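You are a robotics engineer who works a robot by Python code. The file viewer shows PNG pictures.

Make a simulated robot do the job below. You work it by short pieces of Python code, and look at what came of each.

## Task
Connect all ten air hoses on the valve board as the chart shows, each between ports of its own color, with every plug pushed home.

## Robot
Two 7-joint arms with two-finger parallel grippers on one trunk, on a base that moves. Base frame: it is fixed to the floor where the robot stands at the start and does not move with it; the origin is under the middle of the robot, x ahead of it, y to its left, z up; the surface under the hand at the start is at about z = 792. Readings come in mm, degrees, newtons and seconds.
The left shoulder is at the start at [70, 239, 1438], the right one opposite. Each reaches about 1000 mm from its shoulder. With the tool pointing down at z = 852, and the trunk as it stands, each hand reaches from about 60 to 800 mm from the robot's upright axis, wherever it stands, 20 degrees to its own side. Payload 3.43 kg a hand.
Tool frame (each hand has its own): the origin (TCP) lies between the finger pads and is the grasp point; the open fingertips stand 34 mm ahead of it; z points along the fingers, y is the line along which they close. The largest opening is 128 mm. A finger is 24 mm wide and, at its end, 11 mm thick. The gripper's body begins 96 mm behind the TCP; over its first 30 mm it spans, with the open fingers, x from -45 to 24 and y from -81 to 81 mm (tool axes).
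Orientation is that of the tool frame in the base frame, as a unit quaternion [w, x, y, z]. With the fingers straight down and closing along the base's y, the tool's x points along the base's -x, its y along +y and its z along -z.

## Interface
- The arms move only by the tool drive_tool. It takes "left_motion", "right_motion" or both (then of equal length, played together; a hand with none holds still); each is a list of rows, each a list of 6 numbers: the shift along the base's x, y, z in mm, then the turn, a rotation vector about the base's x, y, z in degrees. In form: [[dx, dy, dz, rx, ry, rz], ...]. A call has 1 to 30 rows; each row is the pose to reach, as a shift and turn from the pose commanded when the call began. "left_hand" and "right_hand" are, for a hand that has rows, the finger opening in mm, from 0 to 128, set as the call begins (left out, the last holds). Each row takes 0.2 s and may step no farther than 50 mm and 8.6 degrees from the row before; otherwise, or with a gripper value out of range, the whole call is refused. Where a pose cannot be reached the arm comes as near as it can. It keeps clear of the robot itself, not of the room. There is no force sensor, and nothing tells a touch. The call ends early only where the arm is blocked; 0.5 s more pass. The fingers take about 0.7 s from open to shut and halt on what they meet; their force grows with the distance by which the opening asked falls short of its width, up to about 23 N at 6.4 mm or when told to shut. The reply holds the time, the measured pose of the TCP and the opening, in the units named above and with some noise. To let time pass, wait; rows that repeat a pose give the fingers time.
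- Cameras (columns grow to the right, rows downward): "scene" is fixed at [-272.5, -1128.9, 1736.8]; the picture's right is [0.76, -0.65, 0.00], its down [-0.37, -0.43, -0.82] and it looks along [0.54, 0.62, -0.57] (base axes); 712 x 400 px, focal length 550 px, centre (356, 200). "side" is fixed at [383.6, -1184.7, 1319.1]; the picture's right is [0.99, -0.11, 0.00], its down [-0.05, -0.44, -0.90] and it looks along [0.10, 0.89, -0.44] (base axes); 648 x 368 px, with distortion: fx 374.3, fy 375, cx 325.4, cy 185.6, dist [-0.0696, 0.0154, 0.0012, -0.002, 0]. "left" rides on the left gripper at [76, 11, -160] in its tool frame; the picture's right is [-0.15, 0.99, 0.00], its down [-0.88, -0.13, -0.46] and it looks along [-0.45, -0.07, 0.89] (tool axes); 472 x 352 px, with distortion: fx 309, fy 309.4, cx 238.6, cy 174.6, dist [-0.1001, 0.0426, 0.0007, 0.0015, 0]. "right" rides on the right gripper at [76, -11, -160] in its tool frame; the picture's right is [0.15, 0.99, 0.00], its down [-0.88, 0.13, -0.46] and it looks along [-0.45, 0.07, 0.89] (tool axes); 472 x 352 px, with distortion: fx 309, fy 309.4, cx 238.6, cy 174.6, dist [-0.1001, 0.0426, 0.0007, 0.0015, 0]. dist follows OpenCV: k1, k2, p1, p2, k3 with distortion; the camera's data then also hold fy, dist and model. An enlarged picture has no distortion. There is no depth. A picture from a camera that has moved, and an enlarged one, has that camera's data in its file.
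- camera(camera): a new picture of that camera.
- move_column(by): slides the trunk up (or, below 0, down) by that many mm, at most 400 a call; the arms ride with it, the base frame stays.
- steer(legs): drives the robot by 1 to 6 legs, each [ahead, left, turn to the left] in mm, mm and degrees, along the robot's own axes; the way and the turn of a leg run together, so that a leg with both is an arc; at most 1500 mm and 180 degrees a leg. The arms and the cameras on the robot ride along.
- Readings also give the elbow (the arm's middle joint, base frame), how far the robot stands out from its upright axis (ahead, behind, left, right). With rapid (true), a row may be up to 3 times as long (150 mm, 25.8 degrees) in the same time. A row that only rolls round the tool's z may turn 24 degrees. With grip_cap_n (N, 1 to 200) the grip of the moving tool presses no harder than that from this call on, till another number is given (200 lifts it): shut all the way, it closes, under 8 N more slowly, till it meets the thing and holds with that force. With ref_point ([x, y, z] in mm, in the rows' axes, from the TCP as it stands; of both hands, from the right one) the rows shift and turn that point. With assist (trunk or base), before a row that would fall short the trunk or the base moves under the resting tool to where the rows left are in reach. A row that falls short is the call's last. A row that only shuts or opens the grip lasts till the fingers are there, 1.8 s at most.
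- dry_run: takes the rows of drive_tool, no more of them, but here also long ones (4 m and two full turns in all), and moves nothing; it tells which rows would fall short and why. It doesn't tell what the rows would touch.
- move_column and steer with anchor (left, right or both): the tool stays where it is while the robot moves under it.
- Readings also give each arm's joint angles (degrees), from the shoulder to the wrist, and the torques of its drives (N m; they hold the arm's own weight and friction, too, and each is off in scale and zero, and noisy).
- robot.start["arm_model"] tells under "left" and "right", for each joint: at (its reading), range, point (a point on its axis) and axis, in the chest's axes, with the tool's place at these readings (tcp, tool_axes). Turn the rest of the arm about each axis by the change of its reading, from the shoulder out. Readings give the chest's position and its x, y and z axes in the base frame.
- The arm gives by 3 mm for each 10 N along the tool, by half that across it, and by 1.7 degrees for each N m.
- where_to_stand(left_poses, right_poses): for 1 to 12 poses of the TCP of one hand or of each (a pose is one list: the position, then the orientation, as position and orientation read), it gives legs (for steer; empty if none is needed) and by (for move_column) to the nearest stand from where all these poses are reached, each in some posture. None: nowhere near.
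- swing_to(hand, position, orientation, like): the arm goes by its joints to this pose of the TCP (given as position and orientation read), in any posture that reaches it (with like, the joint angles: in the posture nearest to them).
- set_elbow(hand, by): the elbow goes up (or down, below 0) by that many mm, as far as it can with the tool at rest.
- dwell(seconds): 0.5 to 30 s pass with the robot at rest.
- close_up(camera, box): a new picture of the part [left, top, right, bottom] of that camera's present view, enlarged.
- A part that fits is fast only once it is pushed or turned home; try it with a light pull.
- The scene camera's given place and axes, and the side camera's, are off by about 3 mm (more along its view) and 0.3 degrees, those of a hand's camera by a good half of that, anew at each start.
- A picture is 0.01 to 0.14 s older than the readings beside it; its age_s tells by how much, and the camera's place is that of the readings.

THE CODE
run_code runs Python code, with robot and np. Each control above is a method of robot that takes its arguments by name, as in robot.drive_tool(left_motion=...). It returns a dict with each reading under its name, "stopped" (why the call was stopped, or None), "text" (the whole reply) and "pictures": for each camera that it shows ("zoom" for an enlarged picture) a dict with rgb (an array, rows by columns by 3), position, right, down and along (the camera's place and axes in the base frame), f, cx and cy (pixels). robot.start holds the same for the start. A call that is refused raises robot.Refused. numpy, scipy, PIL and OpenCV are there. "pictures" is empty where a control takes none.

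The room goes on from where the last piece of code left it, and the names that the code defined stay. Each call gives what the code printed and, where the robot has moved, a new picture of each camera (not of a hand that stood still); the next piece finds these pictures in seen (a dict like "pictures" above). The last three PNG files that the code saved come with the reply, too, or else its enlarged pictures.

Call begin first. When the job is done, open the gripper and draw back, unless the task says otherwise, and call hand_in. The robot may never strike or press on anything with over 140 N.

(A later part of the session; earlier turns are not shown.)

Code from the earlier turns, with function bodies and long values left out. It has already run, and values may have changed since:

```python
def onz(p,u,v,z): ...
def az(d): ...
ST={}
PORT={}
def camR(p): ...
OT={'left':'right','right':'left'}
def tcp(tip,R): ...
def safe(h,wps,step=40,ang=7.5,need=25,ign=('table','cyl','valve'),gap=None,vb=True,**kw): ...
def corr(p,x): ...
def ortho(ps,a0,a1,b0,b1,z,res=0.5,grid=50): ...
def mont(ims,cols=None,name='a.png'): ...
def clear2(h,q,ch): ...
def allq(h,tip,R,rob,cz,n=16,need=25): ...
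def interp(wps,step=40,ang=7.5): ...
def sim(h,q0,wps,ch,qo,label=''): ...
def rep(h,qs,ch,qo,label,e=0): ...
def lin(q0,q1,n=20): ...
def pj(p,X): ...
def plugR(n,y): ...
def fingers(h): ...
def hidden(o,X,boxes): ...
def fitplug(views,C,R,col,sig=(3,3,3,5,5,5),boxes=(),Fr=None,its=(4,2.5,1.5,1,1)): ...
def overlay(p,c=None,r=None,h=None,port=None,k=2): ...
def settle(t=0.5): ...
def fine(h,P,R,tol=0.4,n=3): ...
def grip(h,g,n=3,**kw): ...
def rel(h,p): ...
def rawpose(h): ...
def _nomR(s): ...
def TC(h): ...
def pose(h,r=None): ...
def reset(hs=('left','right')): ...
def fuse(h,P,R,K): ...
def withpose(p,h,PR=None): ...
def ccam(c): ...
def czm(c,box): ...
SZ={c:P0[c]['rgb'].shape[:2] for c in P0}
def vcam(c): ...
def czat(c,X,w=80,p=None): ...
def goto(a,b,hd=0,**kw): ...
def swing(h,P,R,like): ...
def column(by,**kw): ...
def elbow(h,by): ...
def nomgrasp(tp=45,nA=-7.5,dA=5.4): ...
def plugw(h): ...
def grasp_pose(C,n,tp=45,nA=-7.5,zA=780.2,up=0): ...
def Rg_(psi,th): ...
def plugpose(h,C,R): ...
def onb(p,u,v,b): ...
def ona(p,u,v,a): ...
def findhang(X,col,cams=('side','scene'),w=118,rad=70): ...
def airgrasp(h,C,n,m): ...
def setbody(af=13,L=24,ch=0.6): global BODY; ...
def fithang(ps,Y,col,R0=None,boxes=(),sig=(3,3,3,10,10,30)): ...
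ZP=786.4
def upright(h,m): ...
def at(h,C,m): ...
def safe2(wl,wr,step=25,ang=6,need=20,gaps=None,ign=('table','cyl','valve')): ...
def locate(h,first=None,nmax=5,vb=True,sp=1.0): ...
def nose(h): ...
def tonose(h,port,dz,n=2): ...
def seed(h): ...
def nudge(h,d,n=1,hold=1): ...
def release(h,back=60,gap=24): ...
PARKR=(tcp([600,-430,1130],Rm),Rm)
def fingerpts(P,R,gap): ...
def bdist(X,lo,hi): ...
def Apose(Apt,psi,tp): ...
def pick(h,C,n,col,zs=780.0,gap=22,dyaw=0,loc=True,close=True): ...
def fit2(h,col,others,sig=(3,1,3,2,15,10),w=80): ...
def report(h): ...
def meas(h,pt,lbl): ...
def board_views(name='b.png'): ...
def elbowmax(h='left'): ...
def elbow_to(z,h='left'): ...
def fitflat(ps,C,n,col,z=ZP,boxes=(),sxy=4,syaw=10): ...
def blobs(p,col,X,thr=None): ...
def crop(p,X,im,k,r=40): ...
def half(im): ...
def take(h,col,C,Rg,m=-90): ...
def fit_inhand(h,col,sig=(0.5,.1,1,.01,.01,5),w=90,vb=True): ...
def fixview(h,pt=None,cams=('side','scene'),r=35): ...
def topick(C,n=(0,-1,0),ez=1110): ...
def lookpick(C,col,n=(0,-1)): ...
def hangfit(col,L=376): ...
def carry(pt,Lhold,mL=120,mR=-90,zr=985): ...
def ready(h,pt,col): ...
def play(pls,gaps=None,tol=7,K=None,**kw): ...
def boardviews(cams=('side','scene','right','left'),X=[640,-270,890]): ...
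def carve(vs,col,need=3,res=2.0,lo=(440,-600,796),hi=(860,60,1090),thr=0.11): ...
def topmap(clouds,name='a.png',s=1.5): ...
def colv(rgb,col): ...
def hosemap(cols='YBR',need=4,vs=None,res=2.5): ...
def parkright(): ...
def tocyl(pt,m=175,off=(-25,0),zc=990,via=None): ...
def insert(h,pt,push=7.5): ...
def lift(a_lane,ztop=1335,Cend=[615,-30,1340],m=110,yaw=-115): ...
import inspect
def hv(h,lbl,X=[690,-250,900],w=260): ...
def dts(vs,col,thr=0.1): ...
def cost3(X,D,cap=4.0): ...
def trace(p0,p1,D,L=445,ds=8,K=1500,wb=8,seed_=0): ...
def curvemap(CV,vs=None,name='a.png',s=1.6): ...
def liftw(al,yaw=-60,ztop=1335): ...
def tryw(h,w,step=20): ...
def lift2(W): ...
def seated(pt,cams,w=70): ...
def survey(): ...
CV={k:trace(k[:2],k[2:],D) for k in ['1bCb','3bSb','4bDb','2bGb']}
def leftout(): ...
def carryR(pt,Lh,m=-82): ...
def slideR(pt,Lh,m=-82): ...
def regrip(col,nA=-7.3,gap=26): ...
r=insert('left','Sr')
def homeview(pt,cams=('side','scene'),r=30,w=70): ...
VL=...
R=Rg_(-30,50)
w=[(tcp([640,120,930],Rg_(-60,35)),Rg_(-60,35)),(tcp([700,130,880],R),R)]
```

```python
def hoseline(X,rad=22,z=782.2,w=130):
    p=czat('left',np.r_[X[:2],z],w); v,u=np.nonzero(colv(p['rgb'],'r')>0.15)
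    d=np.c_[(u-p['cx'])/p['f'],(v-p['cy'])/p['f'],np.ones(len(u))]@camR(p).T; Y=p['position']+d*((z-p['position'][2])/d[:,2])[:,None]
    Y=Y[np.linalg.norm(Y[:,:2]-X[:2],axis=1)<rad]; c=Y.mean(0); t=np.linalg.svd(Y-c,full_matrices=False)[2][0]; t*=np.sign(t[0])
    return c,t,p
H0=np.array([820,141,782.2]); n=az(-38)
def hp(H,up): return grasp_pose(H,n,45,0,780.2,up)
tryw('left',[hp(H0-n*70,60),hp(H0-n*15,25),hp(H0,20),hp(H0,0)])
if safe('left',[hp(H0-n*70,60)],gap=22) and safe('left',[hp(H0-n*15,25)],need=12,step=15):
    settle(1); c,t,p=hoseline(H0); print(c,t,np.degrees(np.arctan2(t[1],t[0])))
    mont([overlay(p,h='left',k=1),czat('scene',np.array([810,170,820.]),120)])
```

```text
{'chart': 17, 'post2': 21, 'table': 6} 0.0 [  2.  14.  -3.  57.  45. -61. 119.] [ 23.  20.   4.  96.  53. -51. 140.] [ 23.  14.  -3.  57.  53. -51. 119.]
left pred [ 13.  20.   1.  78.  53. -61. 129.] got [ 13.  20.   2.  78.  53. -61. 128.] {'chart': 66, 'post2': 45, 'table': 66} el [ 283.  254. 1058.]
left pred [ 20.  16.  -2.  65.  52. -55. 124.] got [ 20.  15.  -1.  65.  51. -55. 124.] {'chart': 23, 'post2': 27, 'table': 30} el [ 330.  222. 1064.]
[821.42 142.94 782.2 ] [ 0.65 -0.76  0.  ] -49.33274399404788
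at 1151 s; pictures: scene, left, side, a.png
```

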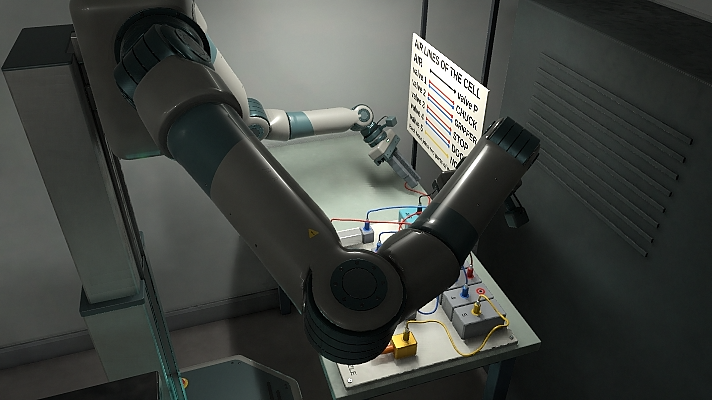

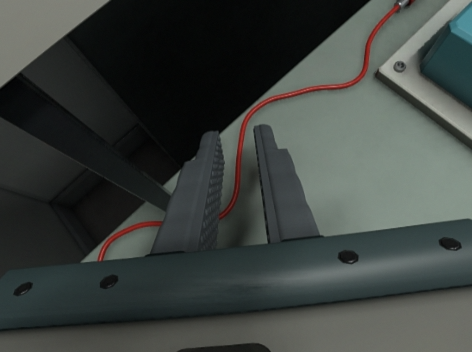

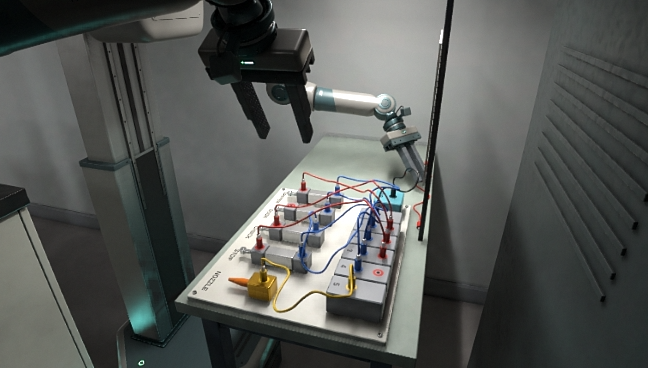

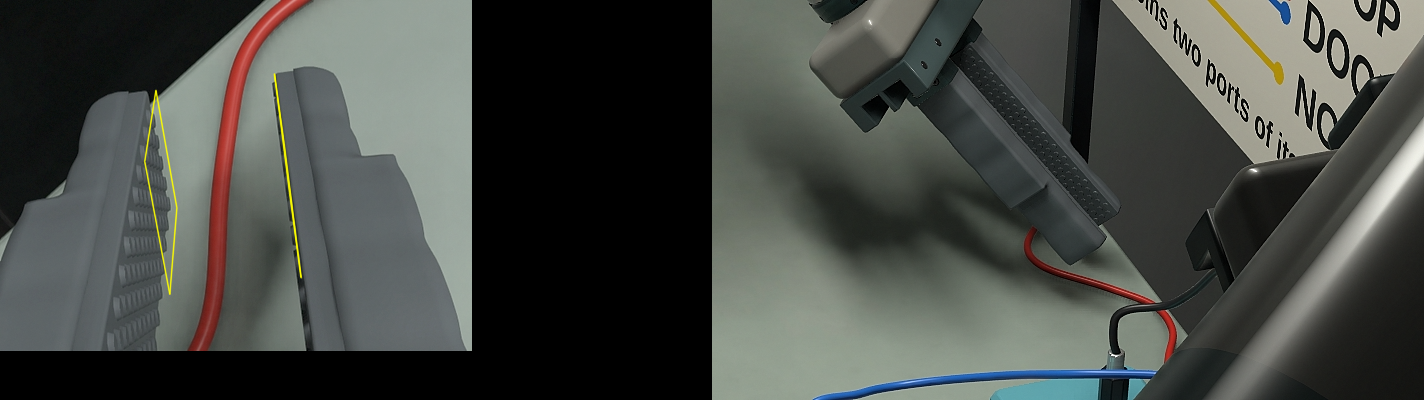

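```python
H=c-t*7; H[2]=782.2
P,R=grasp_pose(H,n,45,0,779.9,0)
if safe('left',[(P+[0,0,14],R),(P,R)],need=12,step=6,K=0):
    settle(); c2,t2,p=hoseline(H,14); i0=overlay(p,h='left',k=1); Pm,Rm_=rawpose('left'); print(c2,t2,(Pm+Rm_@[-12,0,34]).round(1),ST['left_joint torques'])
    grip('left',0,grip_cap_n=12); settle(1); print(ST['left_finger_gap'])
    mont([i0,overlay(czat('left',H,110),h='left',k=1),czat('scene',np.array([815,150,795.]),70)])
```

```text
left pred [ 22.  15.  -2.  57.  54. -52. 119.] got [ 22.  14.  -1.  58.  53. -52. 118.] {'chart': 21, 'post2': 23, 'table': 7} el [ 344.  211. 1071.]
[817.14 148.77 782.2 ] [ 0.67 -0.74 -0.  ] [816.5 147.6 779.7] [17.49, 7.84, 2.28, 6.71, 0.39, 0.34, 0.07]
2.7
at 1156 s; pictures: scene, left, side
```

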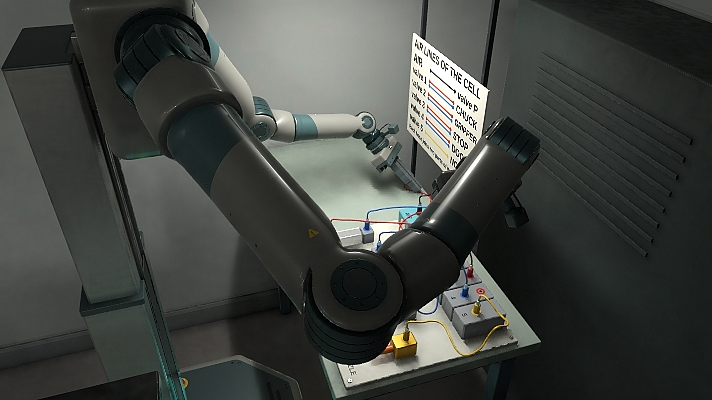

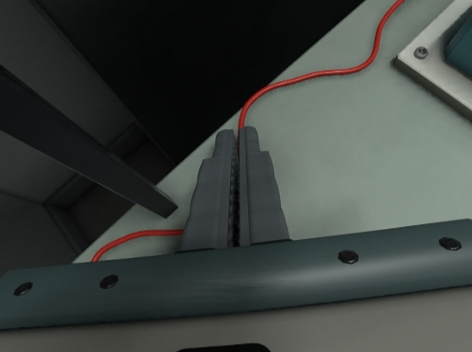

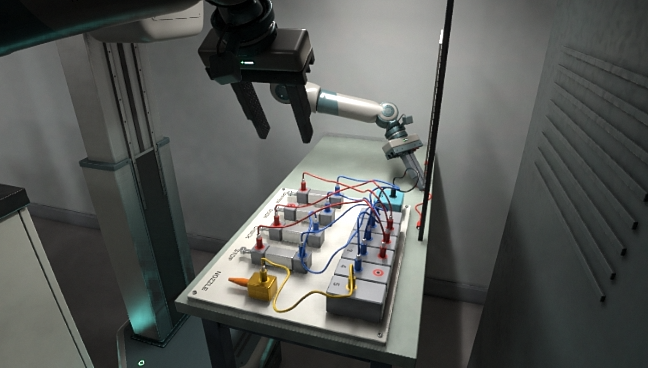

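```python
def hq(a,b,up): return grasp_pose([a,b,782],n,45,0,780,up)
P,R=pose('left')
if safe('left',[(P+[-6,3,8],R),hq(765,185,15)],need=12,step=10):
    settle(1); print(ST['left_finger_gap'])
    ps=czat('scene',np.array([760,200,785.]),190); p1=czm('left',[0,0,472,352]); mont([ortho([p1],620,880,-120,420,782,0.6)[0],ortho([ps],620,880,-120,420,782,0.6)[0]],1)
```

```text
left pred [ 14.  19.   0.  70.  55. -56. 122.] got [ 14.  19.   1.  70.  55. -56. 122.] {'chart': 33, 'post2': 24, 'table': 9} el [ 287.  246. 1054.]
2.7
at 1159 s; pictures: scene, left, side, a.png
```

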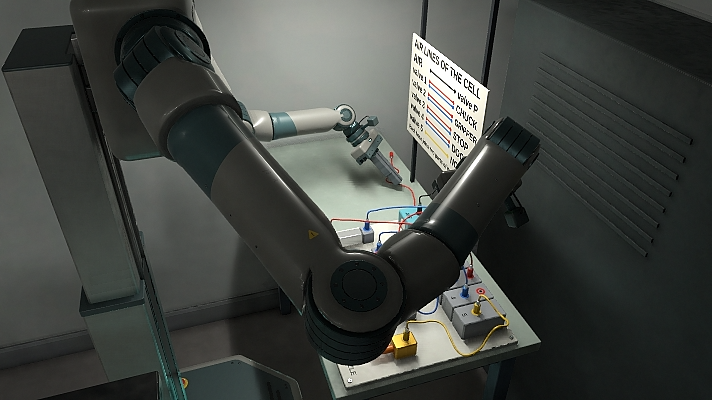

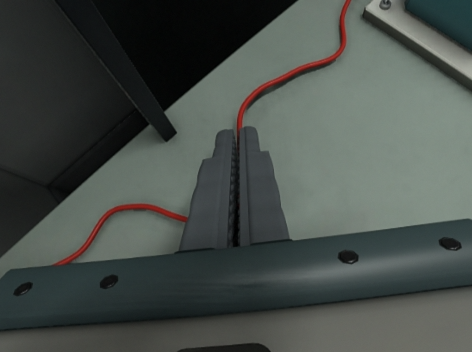

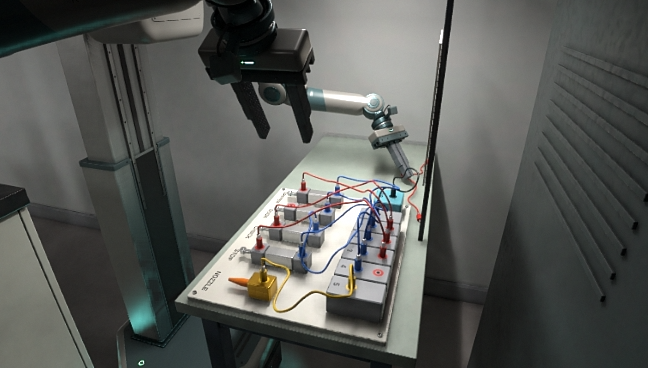

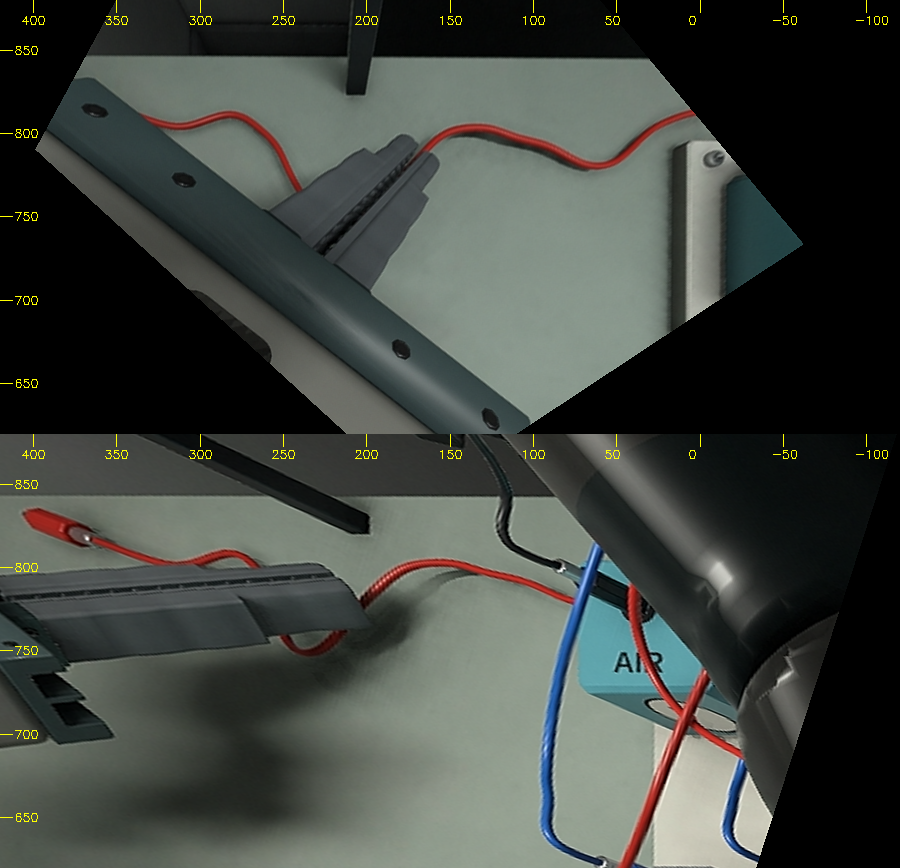

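```python
if safe('left',[hq(700,205,15),hq(640,250,15)],need=12,step=10):
    settle(1); print(ST['left_finger_gap'])
    ps=czat('scene',np.array([720,200,785.]),220); p1=czm('left',[0,0,472,352]); mont([ortho([p1],560,880,-120,420,782,0.7)[0],ortho([ps],560,880,-120,420,782,0.7)[0]],1)
```

```text
left pred [ -4.  26.   7.  85.  64. -57. 121.] got [ -4.  25.   8.  85.  64. -57. 120.] {'chart': 81, 'post2': 53, 'table': 20} el [ 170.  295. 1052.]
2.7
at 1163 s; pictures: scene, left, side, a.png
```

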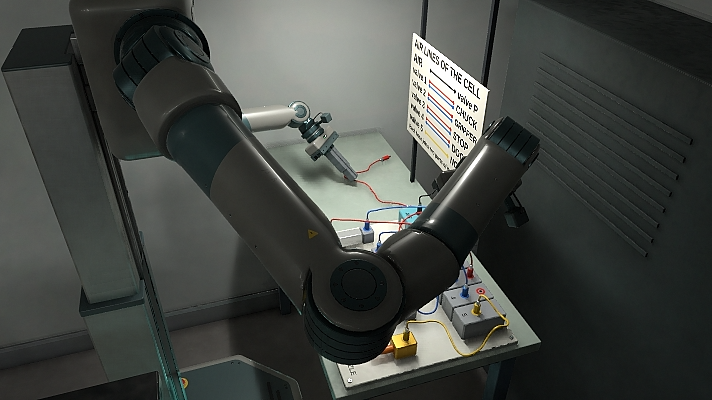

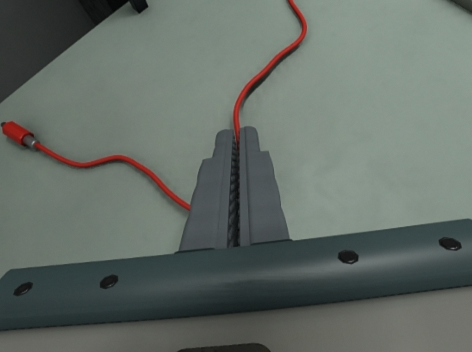

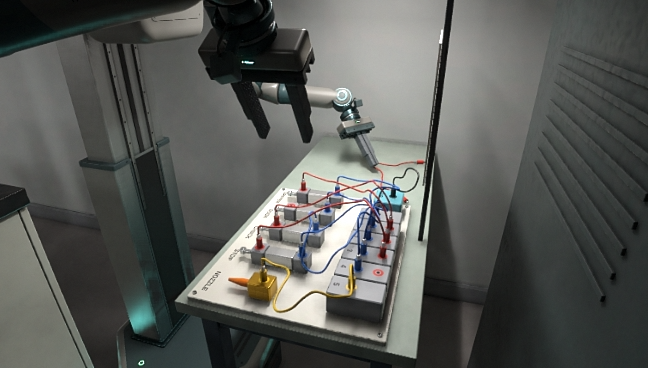

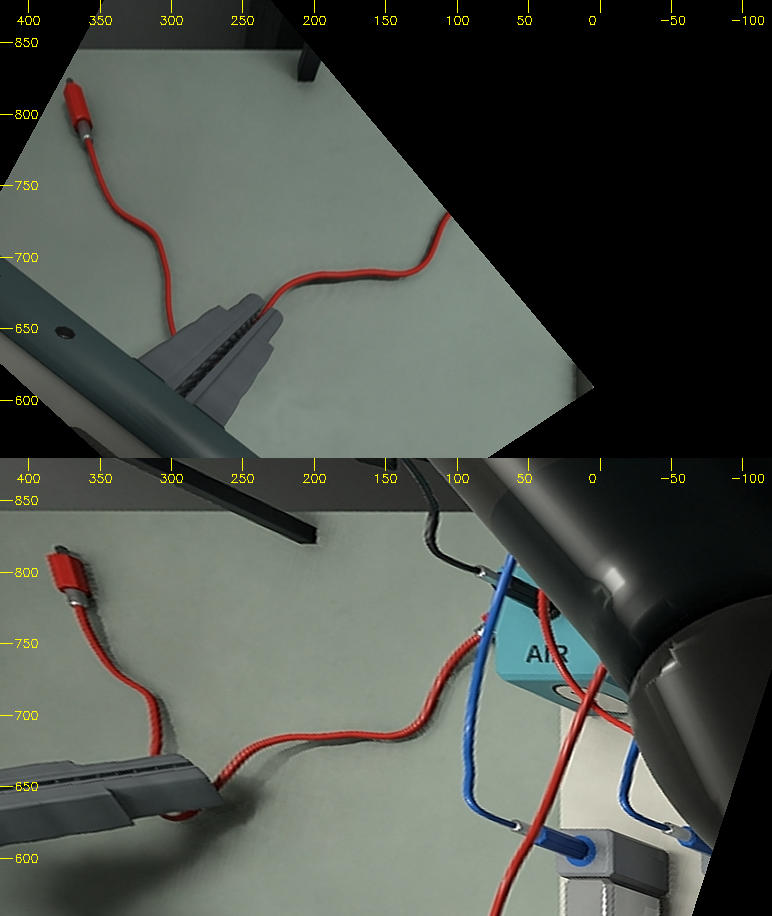

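```python
if safe('left',[hq(590,275,15),hq(540,290,12),hq(540,290,3)],need=5,step=10):
    grip('left',24,4,grip_cap_n=200); settle(); P,R=pose('left')
    safe('left',[(P+[0,0,30],R),hq(600,200,90)],step=20,need=5)
    settle(1); ps=czat('scene',np.array([660,200,785.]),220); p1=czm('left',[0,0,472,352]); mont([ortho([p1],500,850,-20,420,786,0.7)[0],ortho([ps],500,850,-20,420,786,0.7)[0]],2)
```

```text
left pred [-17.  28.  14.  90.  73. -55. 113.] got [-17.  27.  15.  90.  72. -56. 111.] {'wall': 104, 'table': 7} el [  80.  309. 1072.]
left pred [-11.  25.   9. 106.  56. -63. 136.] got [-11.  24.   9. 107.  56. -63. 135.] {'wall': 103, 'table': 22} el [ 115.  290. 1056.]
at 1171 s; pictures: scene, left, side, a.png
```

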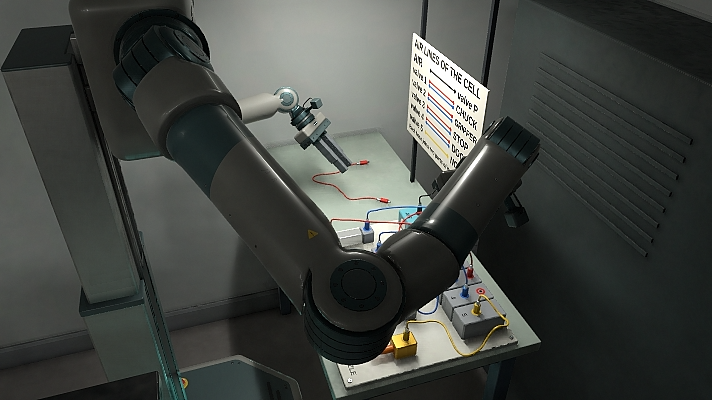

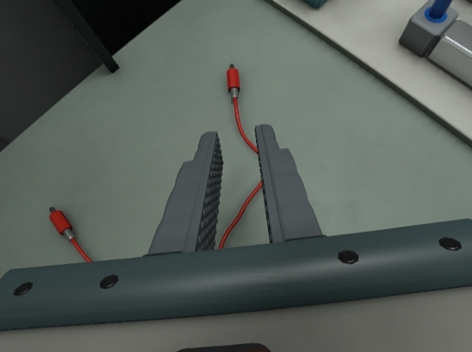

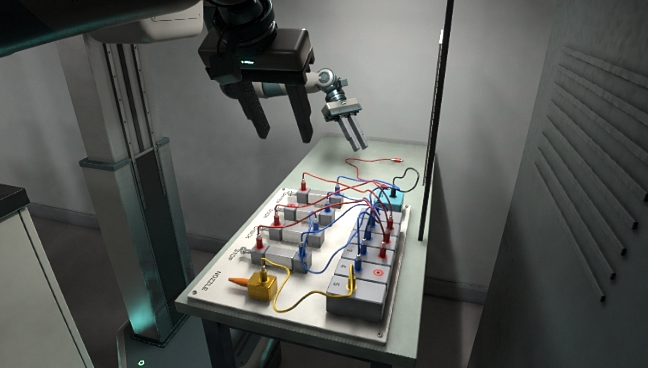

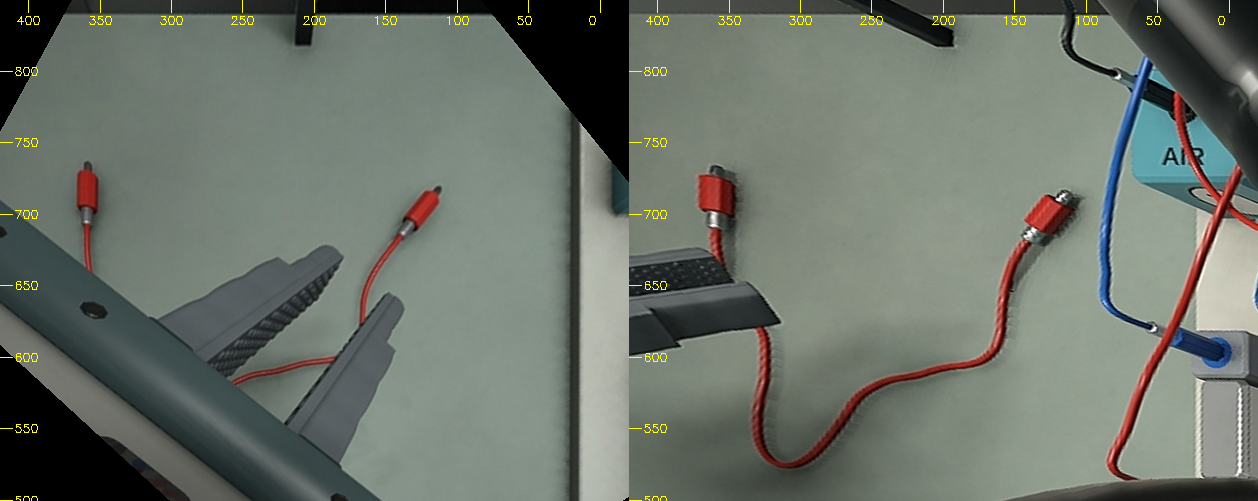

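```python
n=az(-40)
if safe('left',[grasp_pose([703,125,ZP],n,up=70)],step=25):
    C,Rg,info=lookpick([703,125],'r',n=n[:2])
    if info['inl']>0.7:
        ok=pick('left',C,Rg[:,2],'r',gap=24); print(ok); report('left')
        W=liftw(670,-65); R1=Rg_(125,-22); tryw('left',W+[(plugpose('left',[580,-10,1325],R1),R1),at('left',[615,-30,1340],110)]);
```

```text
left pred [  4.  18.   0.  94.  48. -63. 136.] got [  4.  18.   1.  94.  48. -63. 136.] {'table': 75} el [ 217.  239. 1036.]
no rings
[701.47 124.77 786.4 ] [ 0.77 -0.64 -0.  ] 0.06 0.96
no rings
[702.09 124.95 786.4 ] [ 0.77 -0.64 -0.  ] 0.08 0.97 [115]
resid [-0.74 -0.4   0.  ] 0.04 0.99
gap 12.1
inhand left dx [-0.03  0.01 -0.04 -0.   -0.   -0.25] [21] 0.05 1.0
True
left tilt 45.0 corners n [np.float64(-8.0), np.float64(9.0)] c [-2.08 -0.67 35.33]
{'wall': 63, 'chart': 109, 'post2': 97, 'table': 21, 'lamp': 34} 0.0 [   2.   17.  -58.   86.   49. -108.    4.] [ 86.  52.  -0. 131. 120. -57. 158.] [ 72.  52. -49. 128.  95. -73.   4.]
at 1180 s; pictures: scene, left, side, b.png, a.png
```

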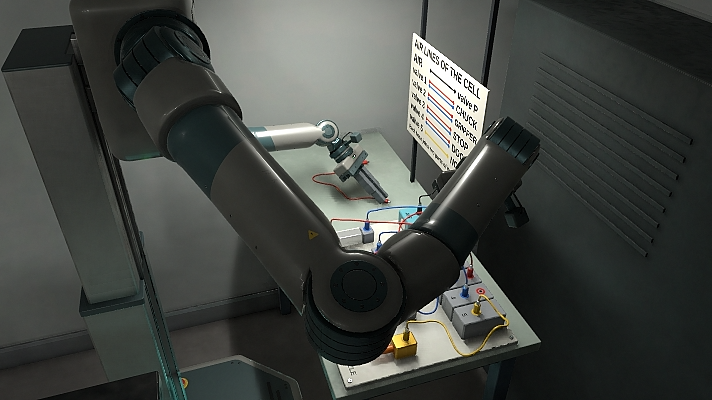

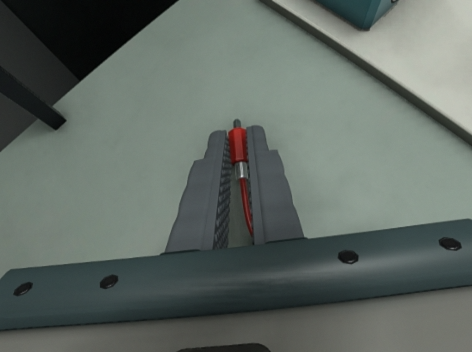

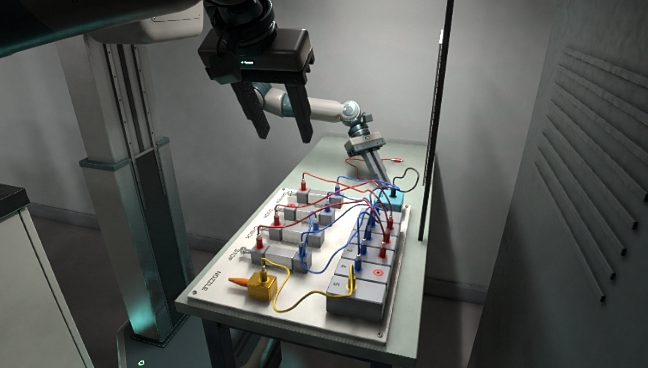

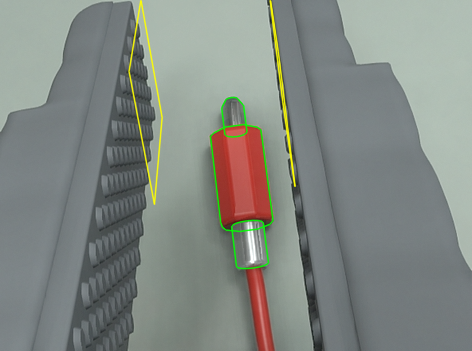

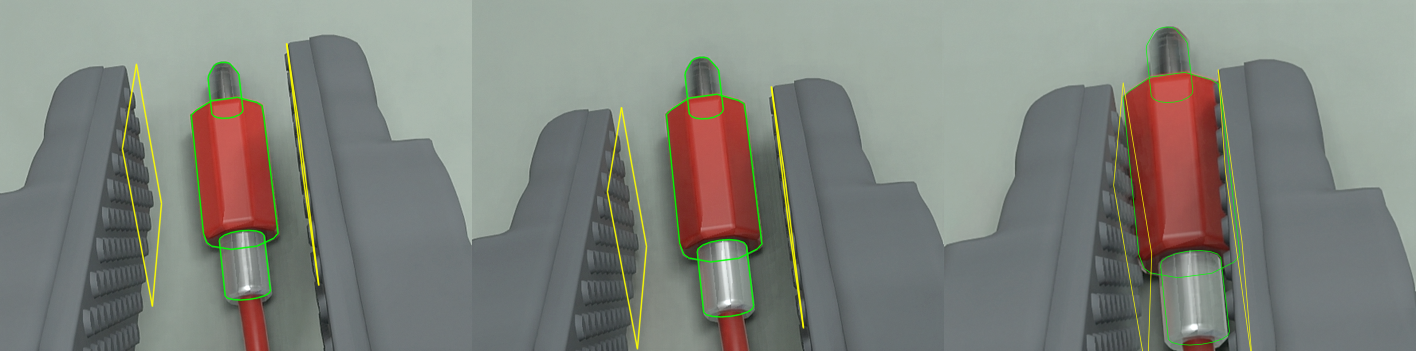

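```python
if safe('left',W[:3],step=18,need=18) and lift2(W[3:]):
    settle(3); r=hangfit('r')
locate('right',vb=False)
VS=boardviews(('side','scene'))+VL+[('r',czat('right',np.array([640,-260,900.]),330))]
D=dts(VS,'R'); CV['3rSr']=trace('3r','Sr',D,L=435)
curvemap({k:v for k,v in CV.items() if k!='1bCb'},[VS[0],VS[4],VS[5]])
```

```text
left pred [ 28.  39. -10. 118.  78. -90. 156.] got [ 27.  33.  -4. 118.  75. -96. 154.] {'wall': 117, 'chart': 109, 'post2': 115, 'table': 21} el [ 349.  346. 1135.]
left pred [  61.   44.  -31.  108.  120. -105.  135.] got [  63.   47.  -35.  109.  122. -101.  133.] {'wall': 99, 'chart': 115, 'post2': 97, 'lamp': 95} el [ 442.  407. 1323.]
left pred [ 77.  54. -57. 129.  96. -68.   4.] got [ 70.  50. -46. 129.  94. -75.   5.] {'wall': 54, 'post2': 118, 'lamp': 35} el [ 439.  422. 1362.]
[643.95 -47.13 965.63] [-0.06 -0.02 -1.  ] 0.08 0.76 0.38
at 1203 s; pictures: scene, left, side, b.png, a.png, v.png
```

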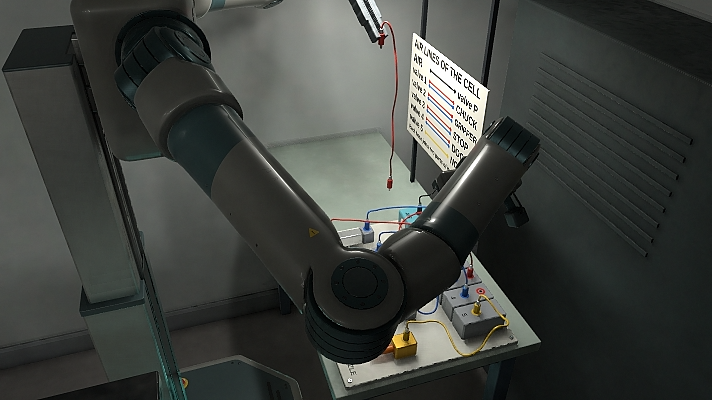

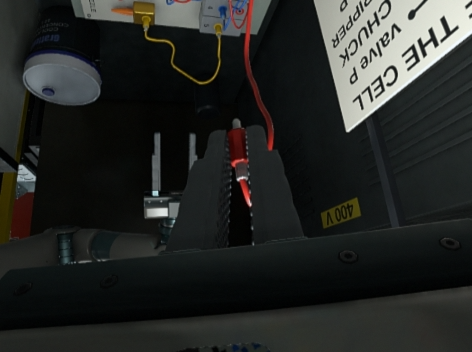

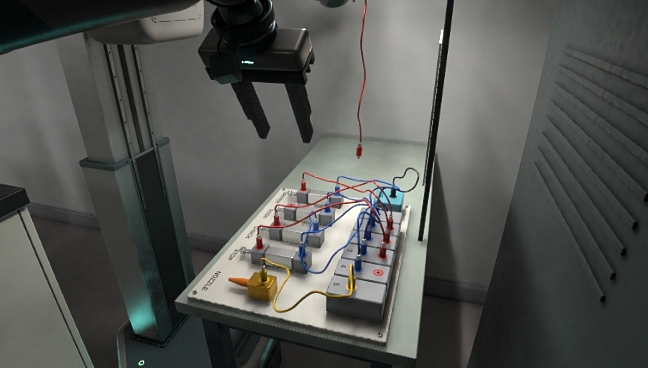

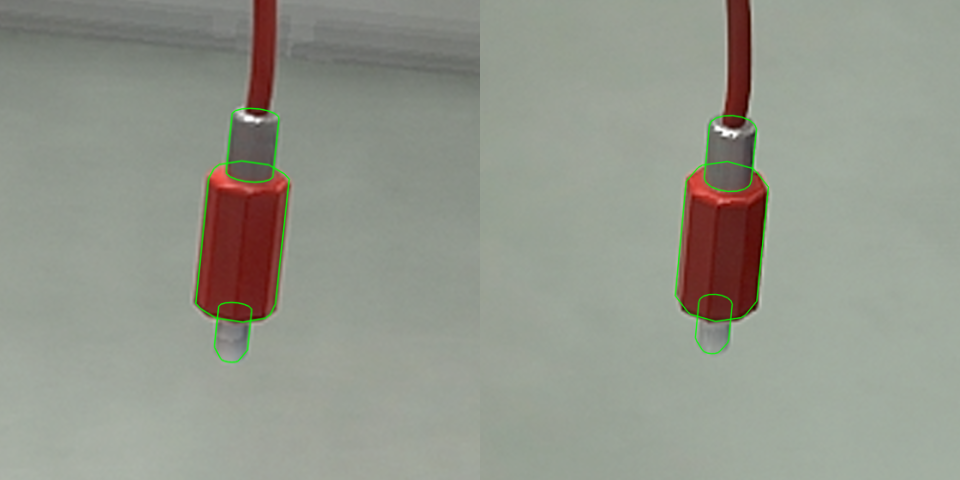

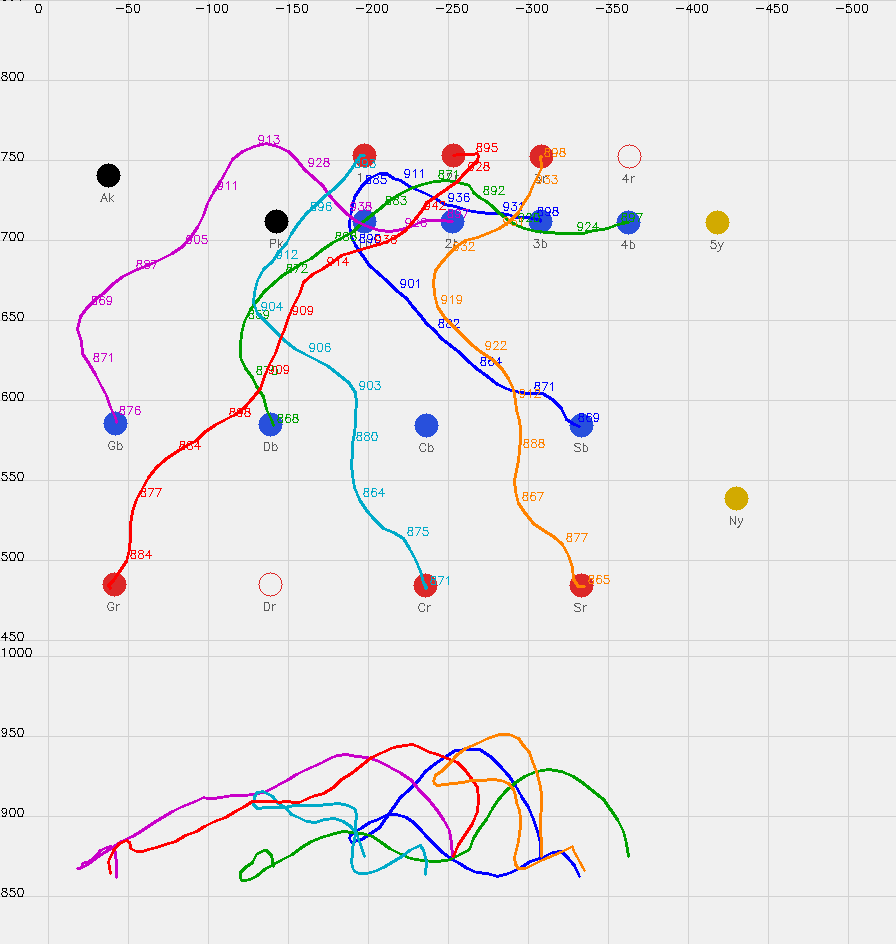

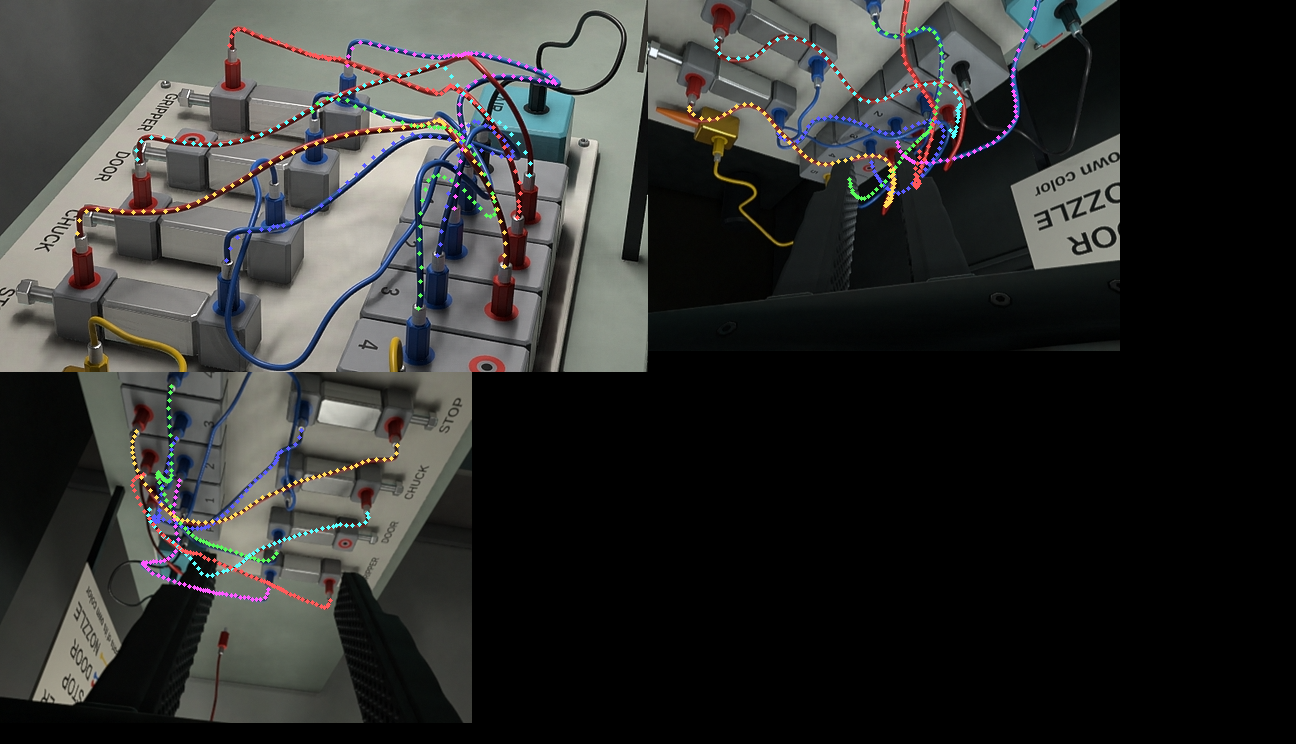

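```python
ok=take('right','r',r[0],r[1]); print(ok)
LH=[600,-165,1050]
if ok and carryR('4r',LH):
    settle(1); locate('right','4r'); mont([czat('scene',np.array([740,-300,930.]),200),czat('side',np.array([740,-350,930.]),160)],name='b.png')
```

```text
no rings
[ 0.32  0.06 -0.38] 0.07 0.88
resid [-0.09  0.22  0.03] 0.1 0.83
gap 12.3
inhand right dx [ 0.07 -0.08  0.37 -0.   -0.   13.12] [21] 0.03 0.9
right tilt 30.2 corners n [np.float64(-4.4), np.float64(7.6)] c [ 1.73  0.28 31.13]
True
{'Lwall': 61, 'Rchart': 68} [ 48.  34. -65. 130.  49. -66.  18.] [ 51.  32. -53.  59.  85. -80. -84.]
locate right ['4r'] d [ 0.2   0.1   0.03  0.   -0.   -0.  ] sd [0.29 0.61 0.79] res 0.0
at 1221 s; pictures: scene, right, left, side, a.png, b.png
```

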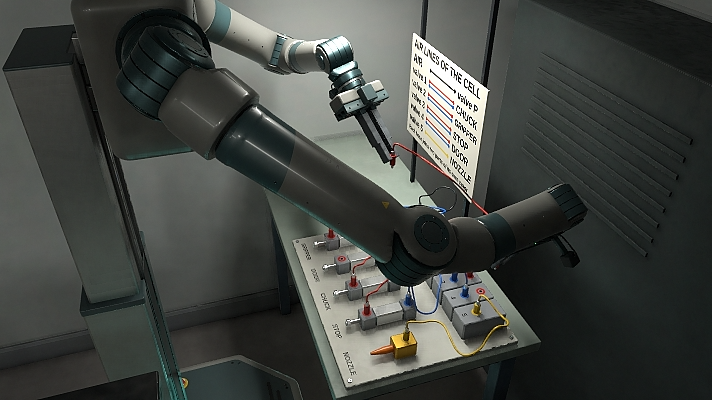

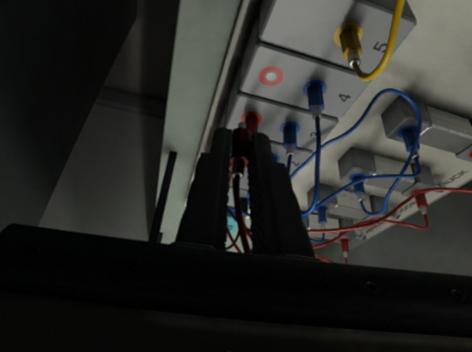

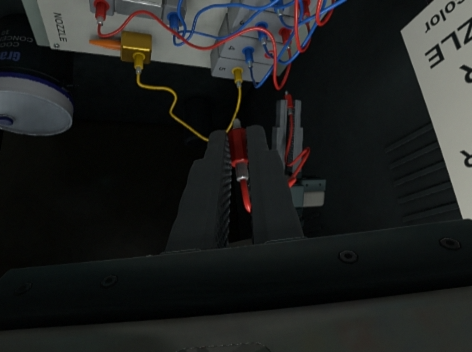

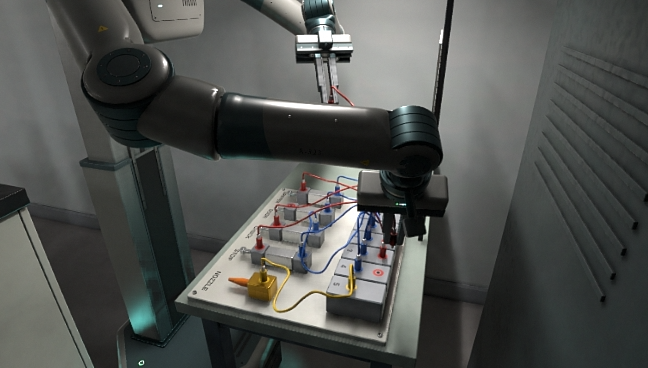

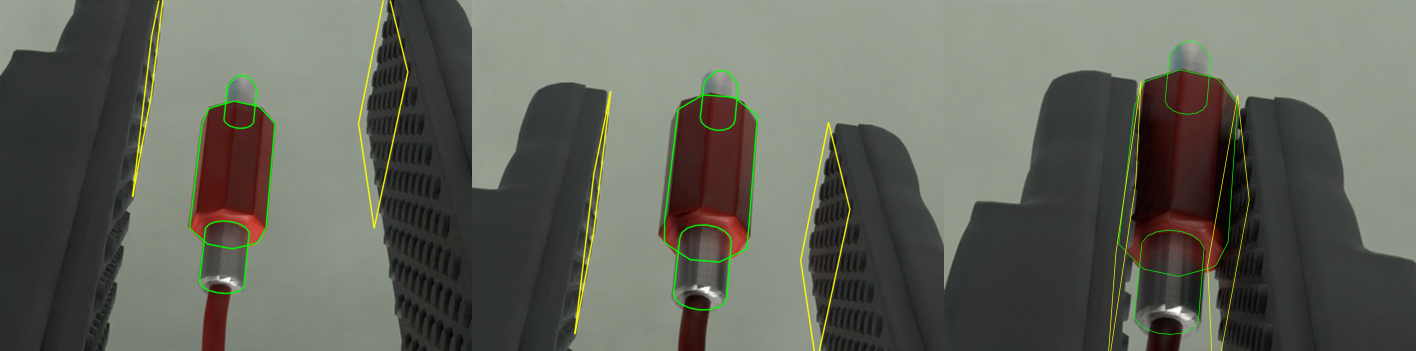

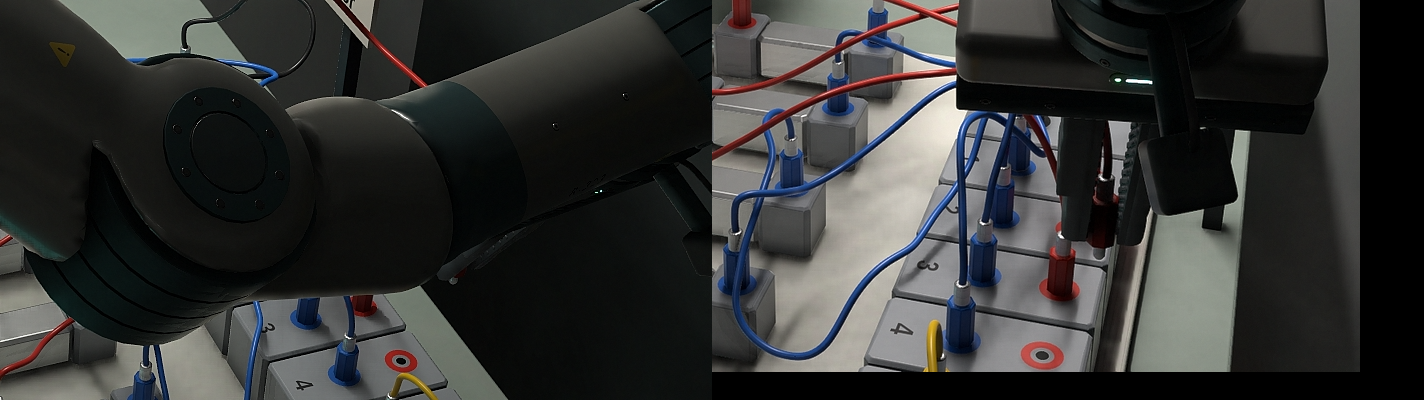

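```python
slideR('4r',LH)
```

```text
{} [ 42.  35. -67. 125.  43. -61.  14.] [ 46.  31. -52.  58.  84. -76. -87.]
locate right ['4r'] d [-0.01  0.38  0.37  0.    0.   -0.  ] sd [0.2  0.71 0.73] res 0.0
inhand right dx [ 0.1   0.01 -0.05  0.    0.    1.49] [21] 0.02 0.95
right tilt 30.2 corners n [np.float64(-4.4), np.float64(7.7)] c [ 1.79  0.37 31.04]
[-0.73  0.6  12.74]
at 1225 s; pictures: scene, right, left, side, a.png
```

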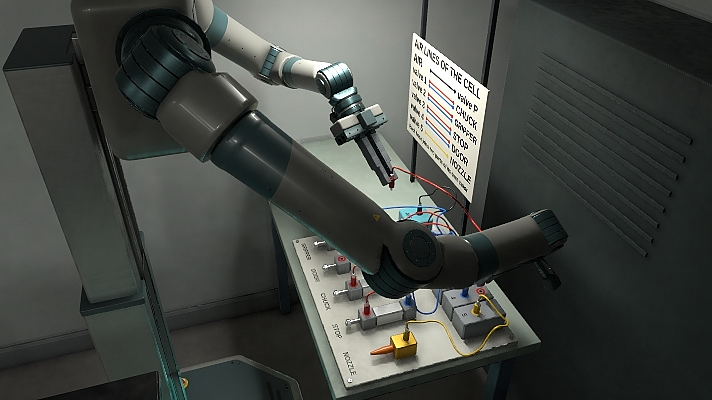

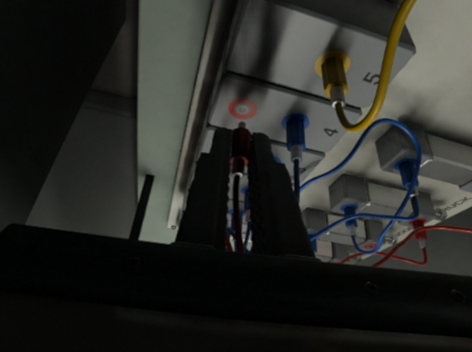

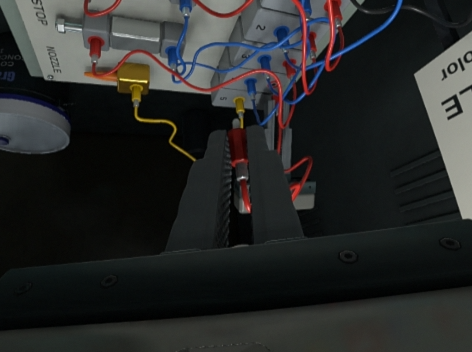

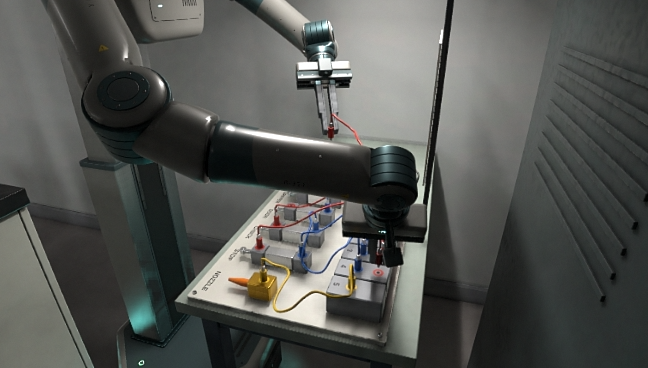

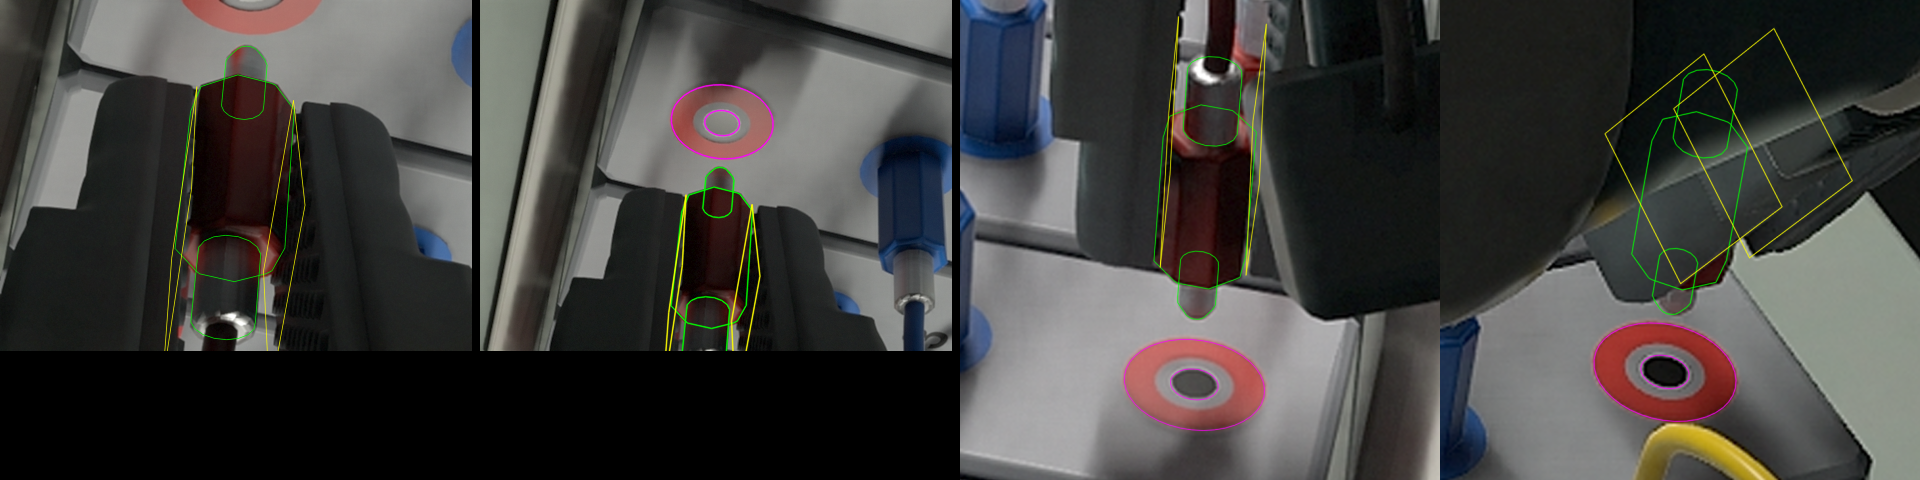

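```python
r=insert('right','4r'); print(r)
mont(homeview('4r')+homeview('4b'),name='b.png')
```

```text
locate right ['4r'] d [ 0.15 -0.22 -0.26 -0.   -0.   -0.  ] sd [0.19 0.72 0.69] res 0.0
above [ 0.15 -0.22  3.74]
no rings
in cmd -4.0 nose [-2.18  1.57 -2.  ] dtq [-3.1  1.  -0.5 -1.2 -0.8  0.1  0. ]
no rings
push cmd -16.5 nose [-0.14  0.64 -9.23] dtq [-6.   0.5 -2.9 -3.8 -2.3  1.   0. ]
no rings
pull cmd -6.3 nose [-0.3   0.87 -8.85] dtq [ 5.5  0.8  3.2  1.6  1.   0.1 -0. ]
True
at 1233 s; pictures: scene, right, side, i.png, b.png
```

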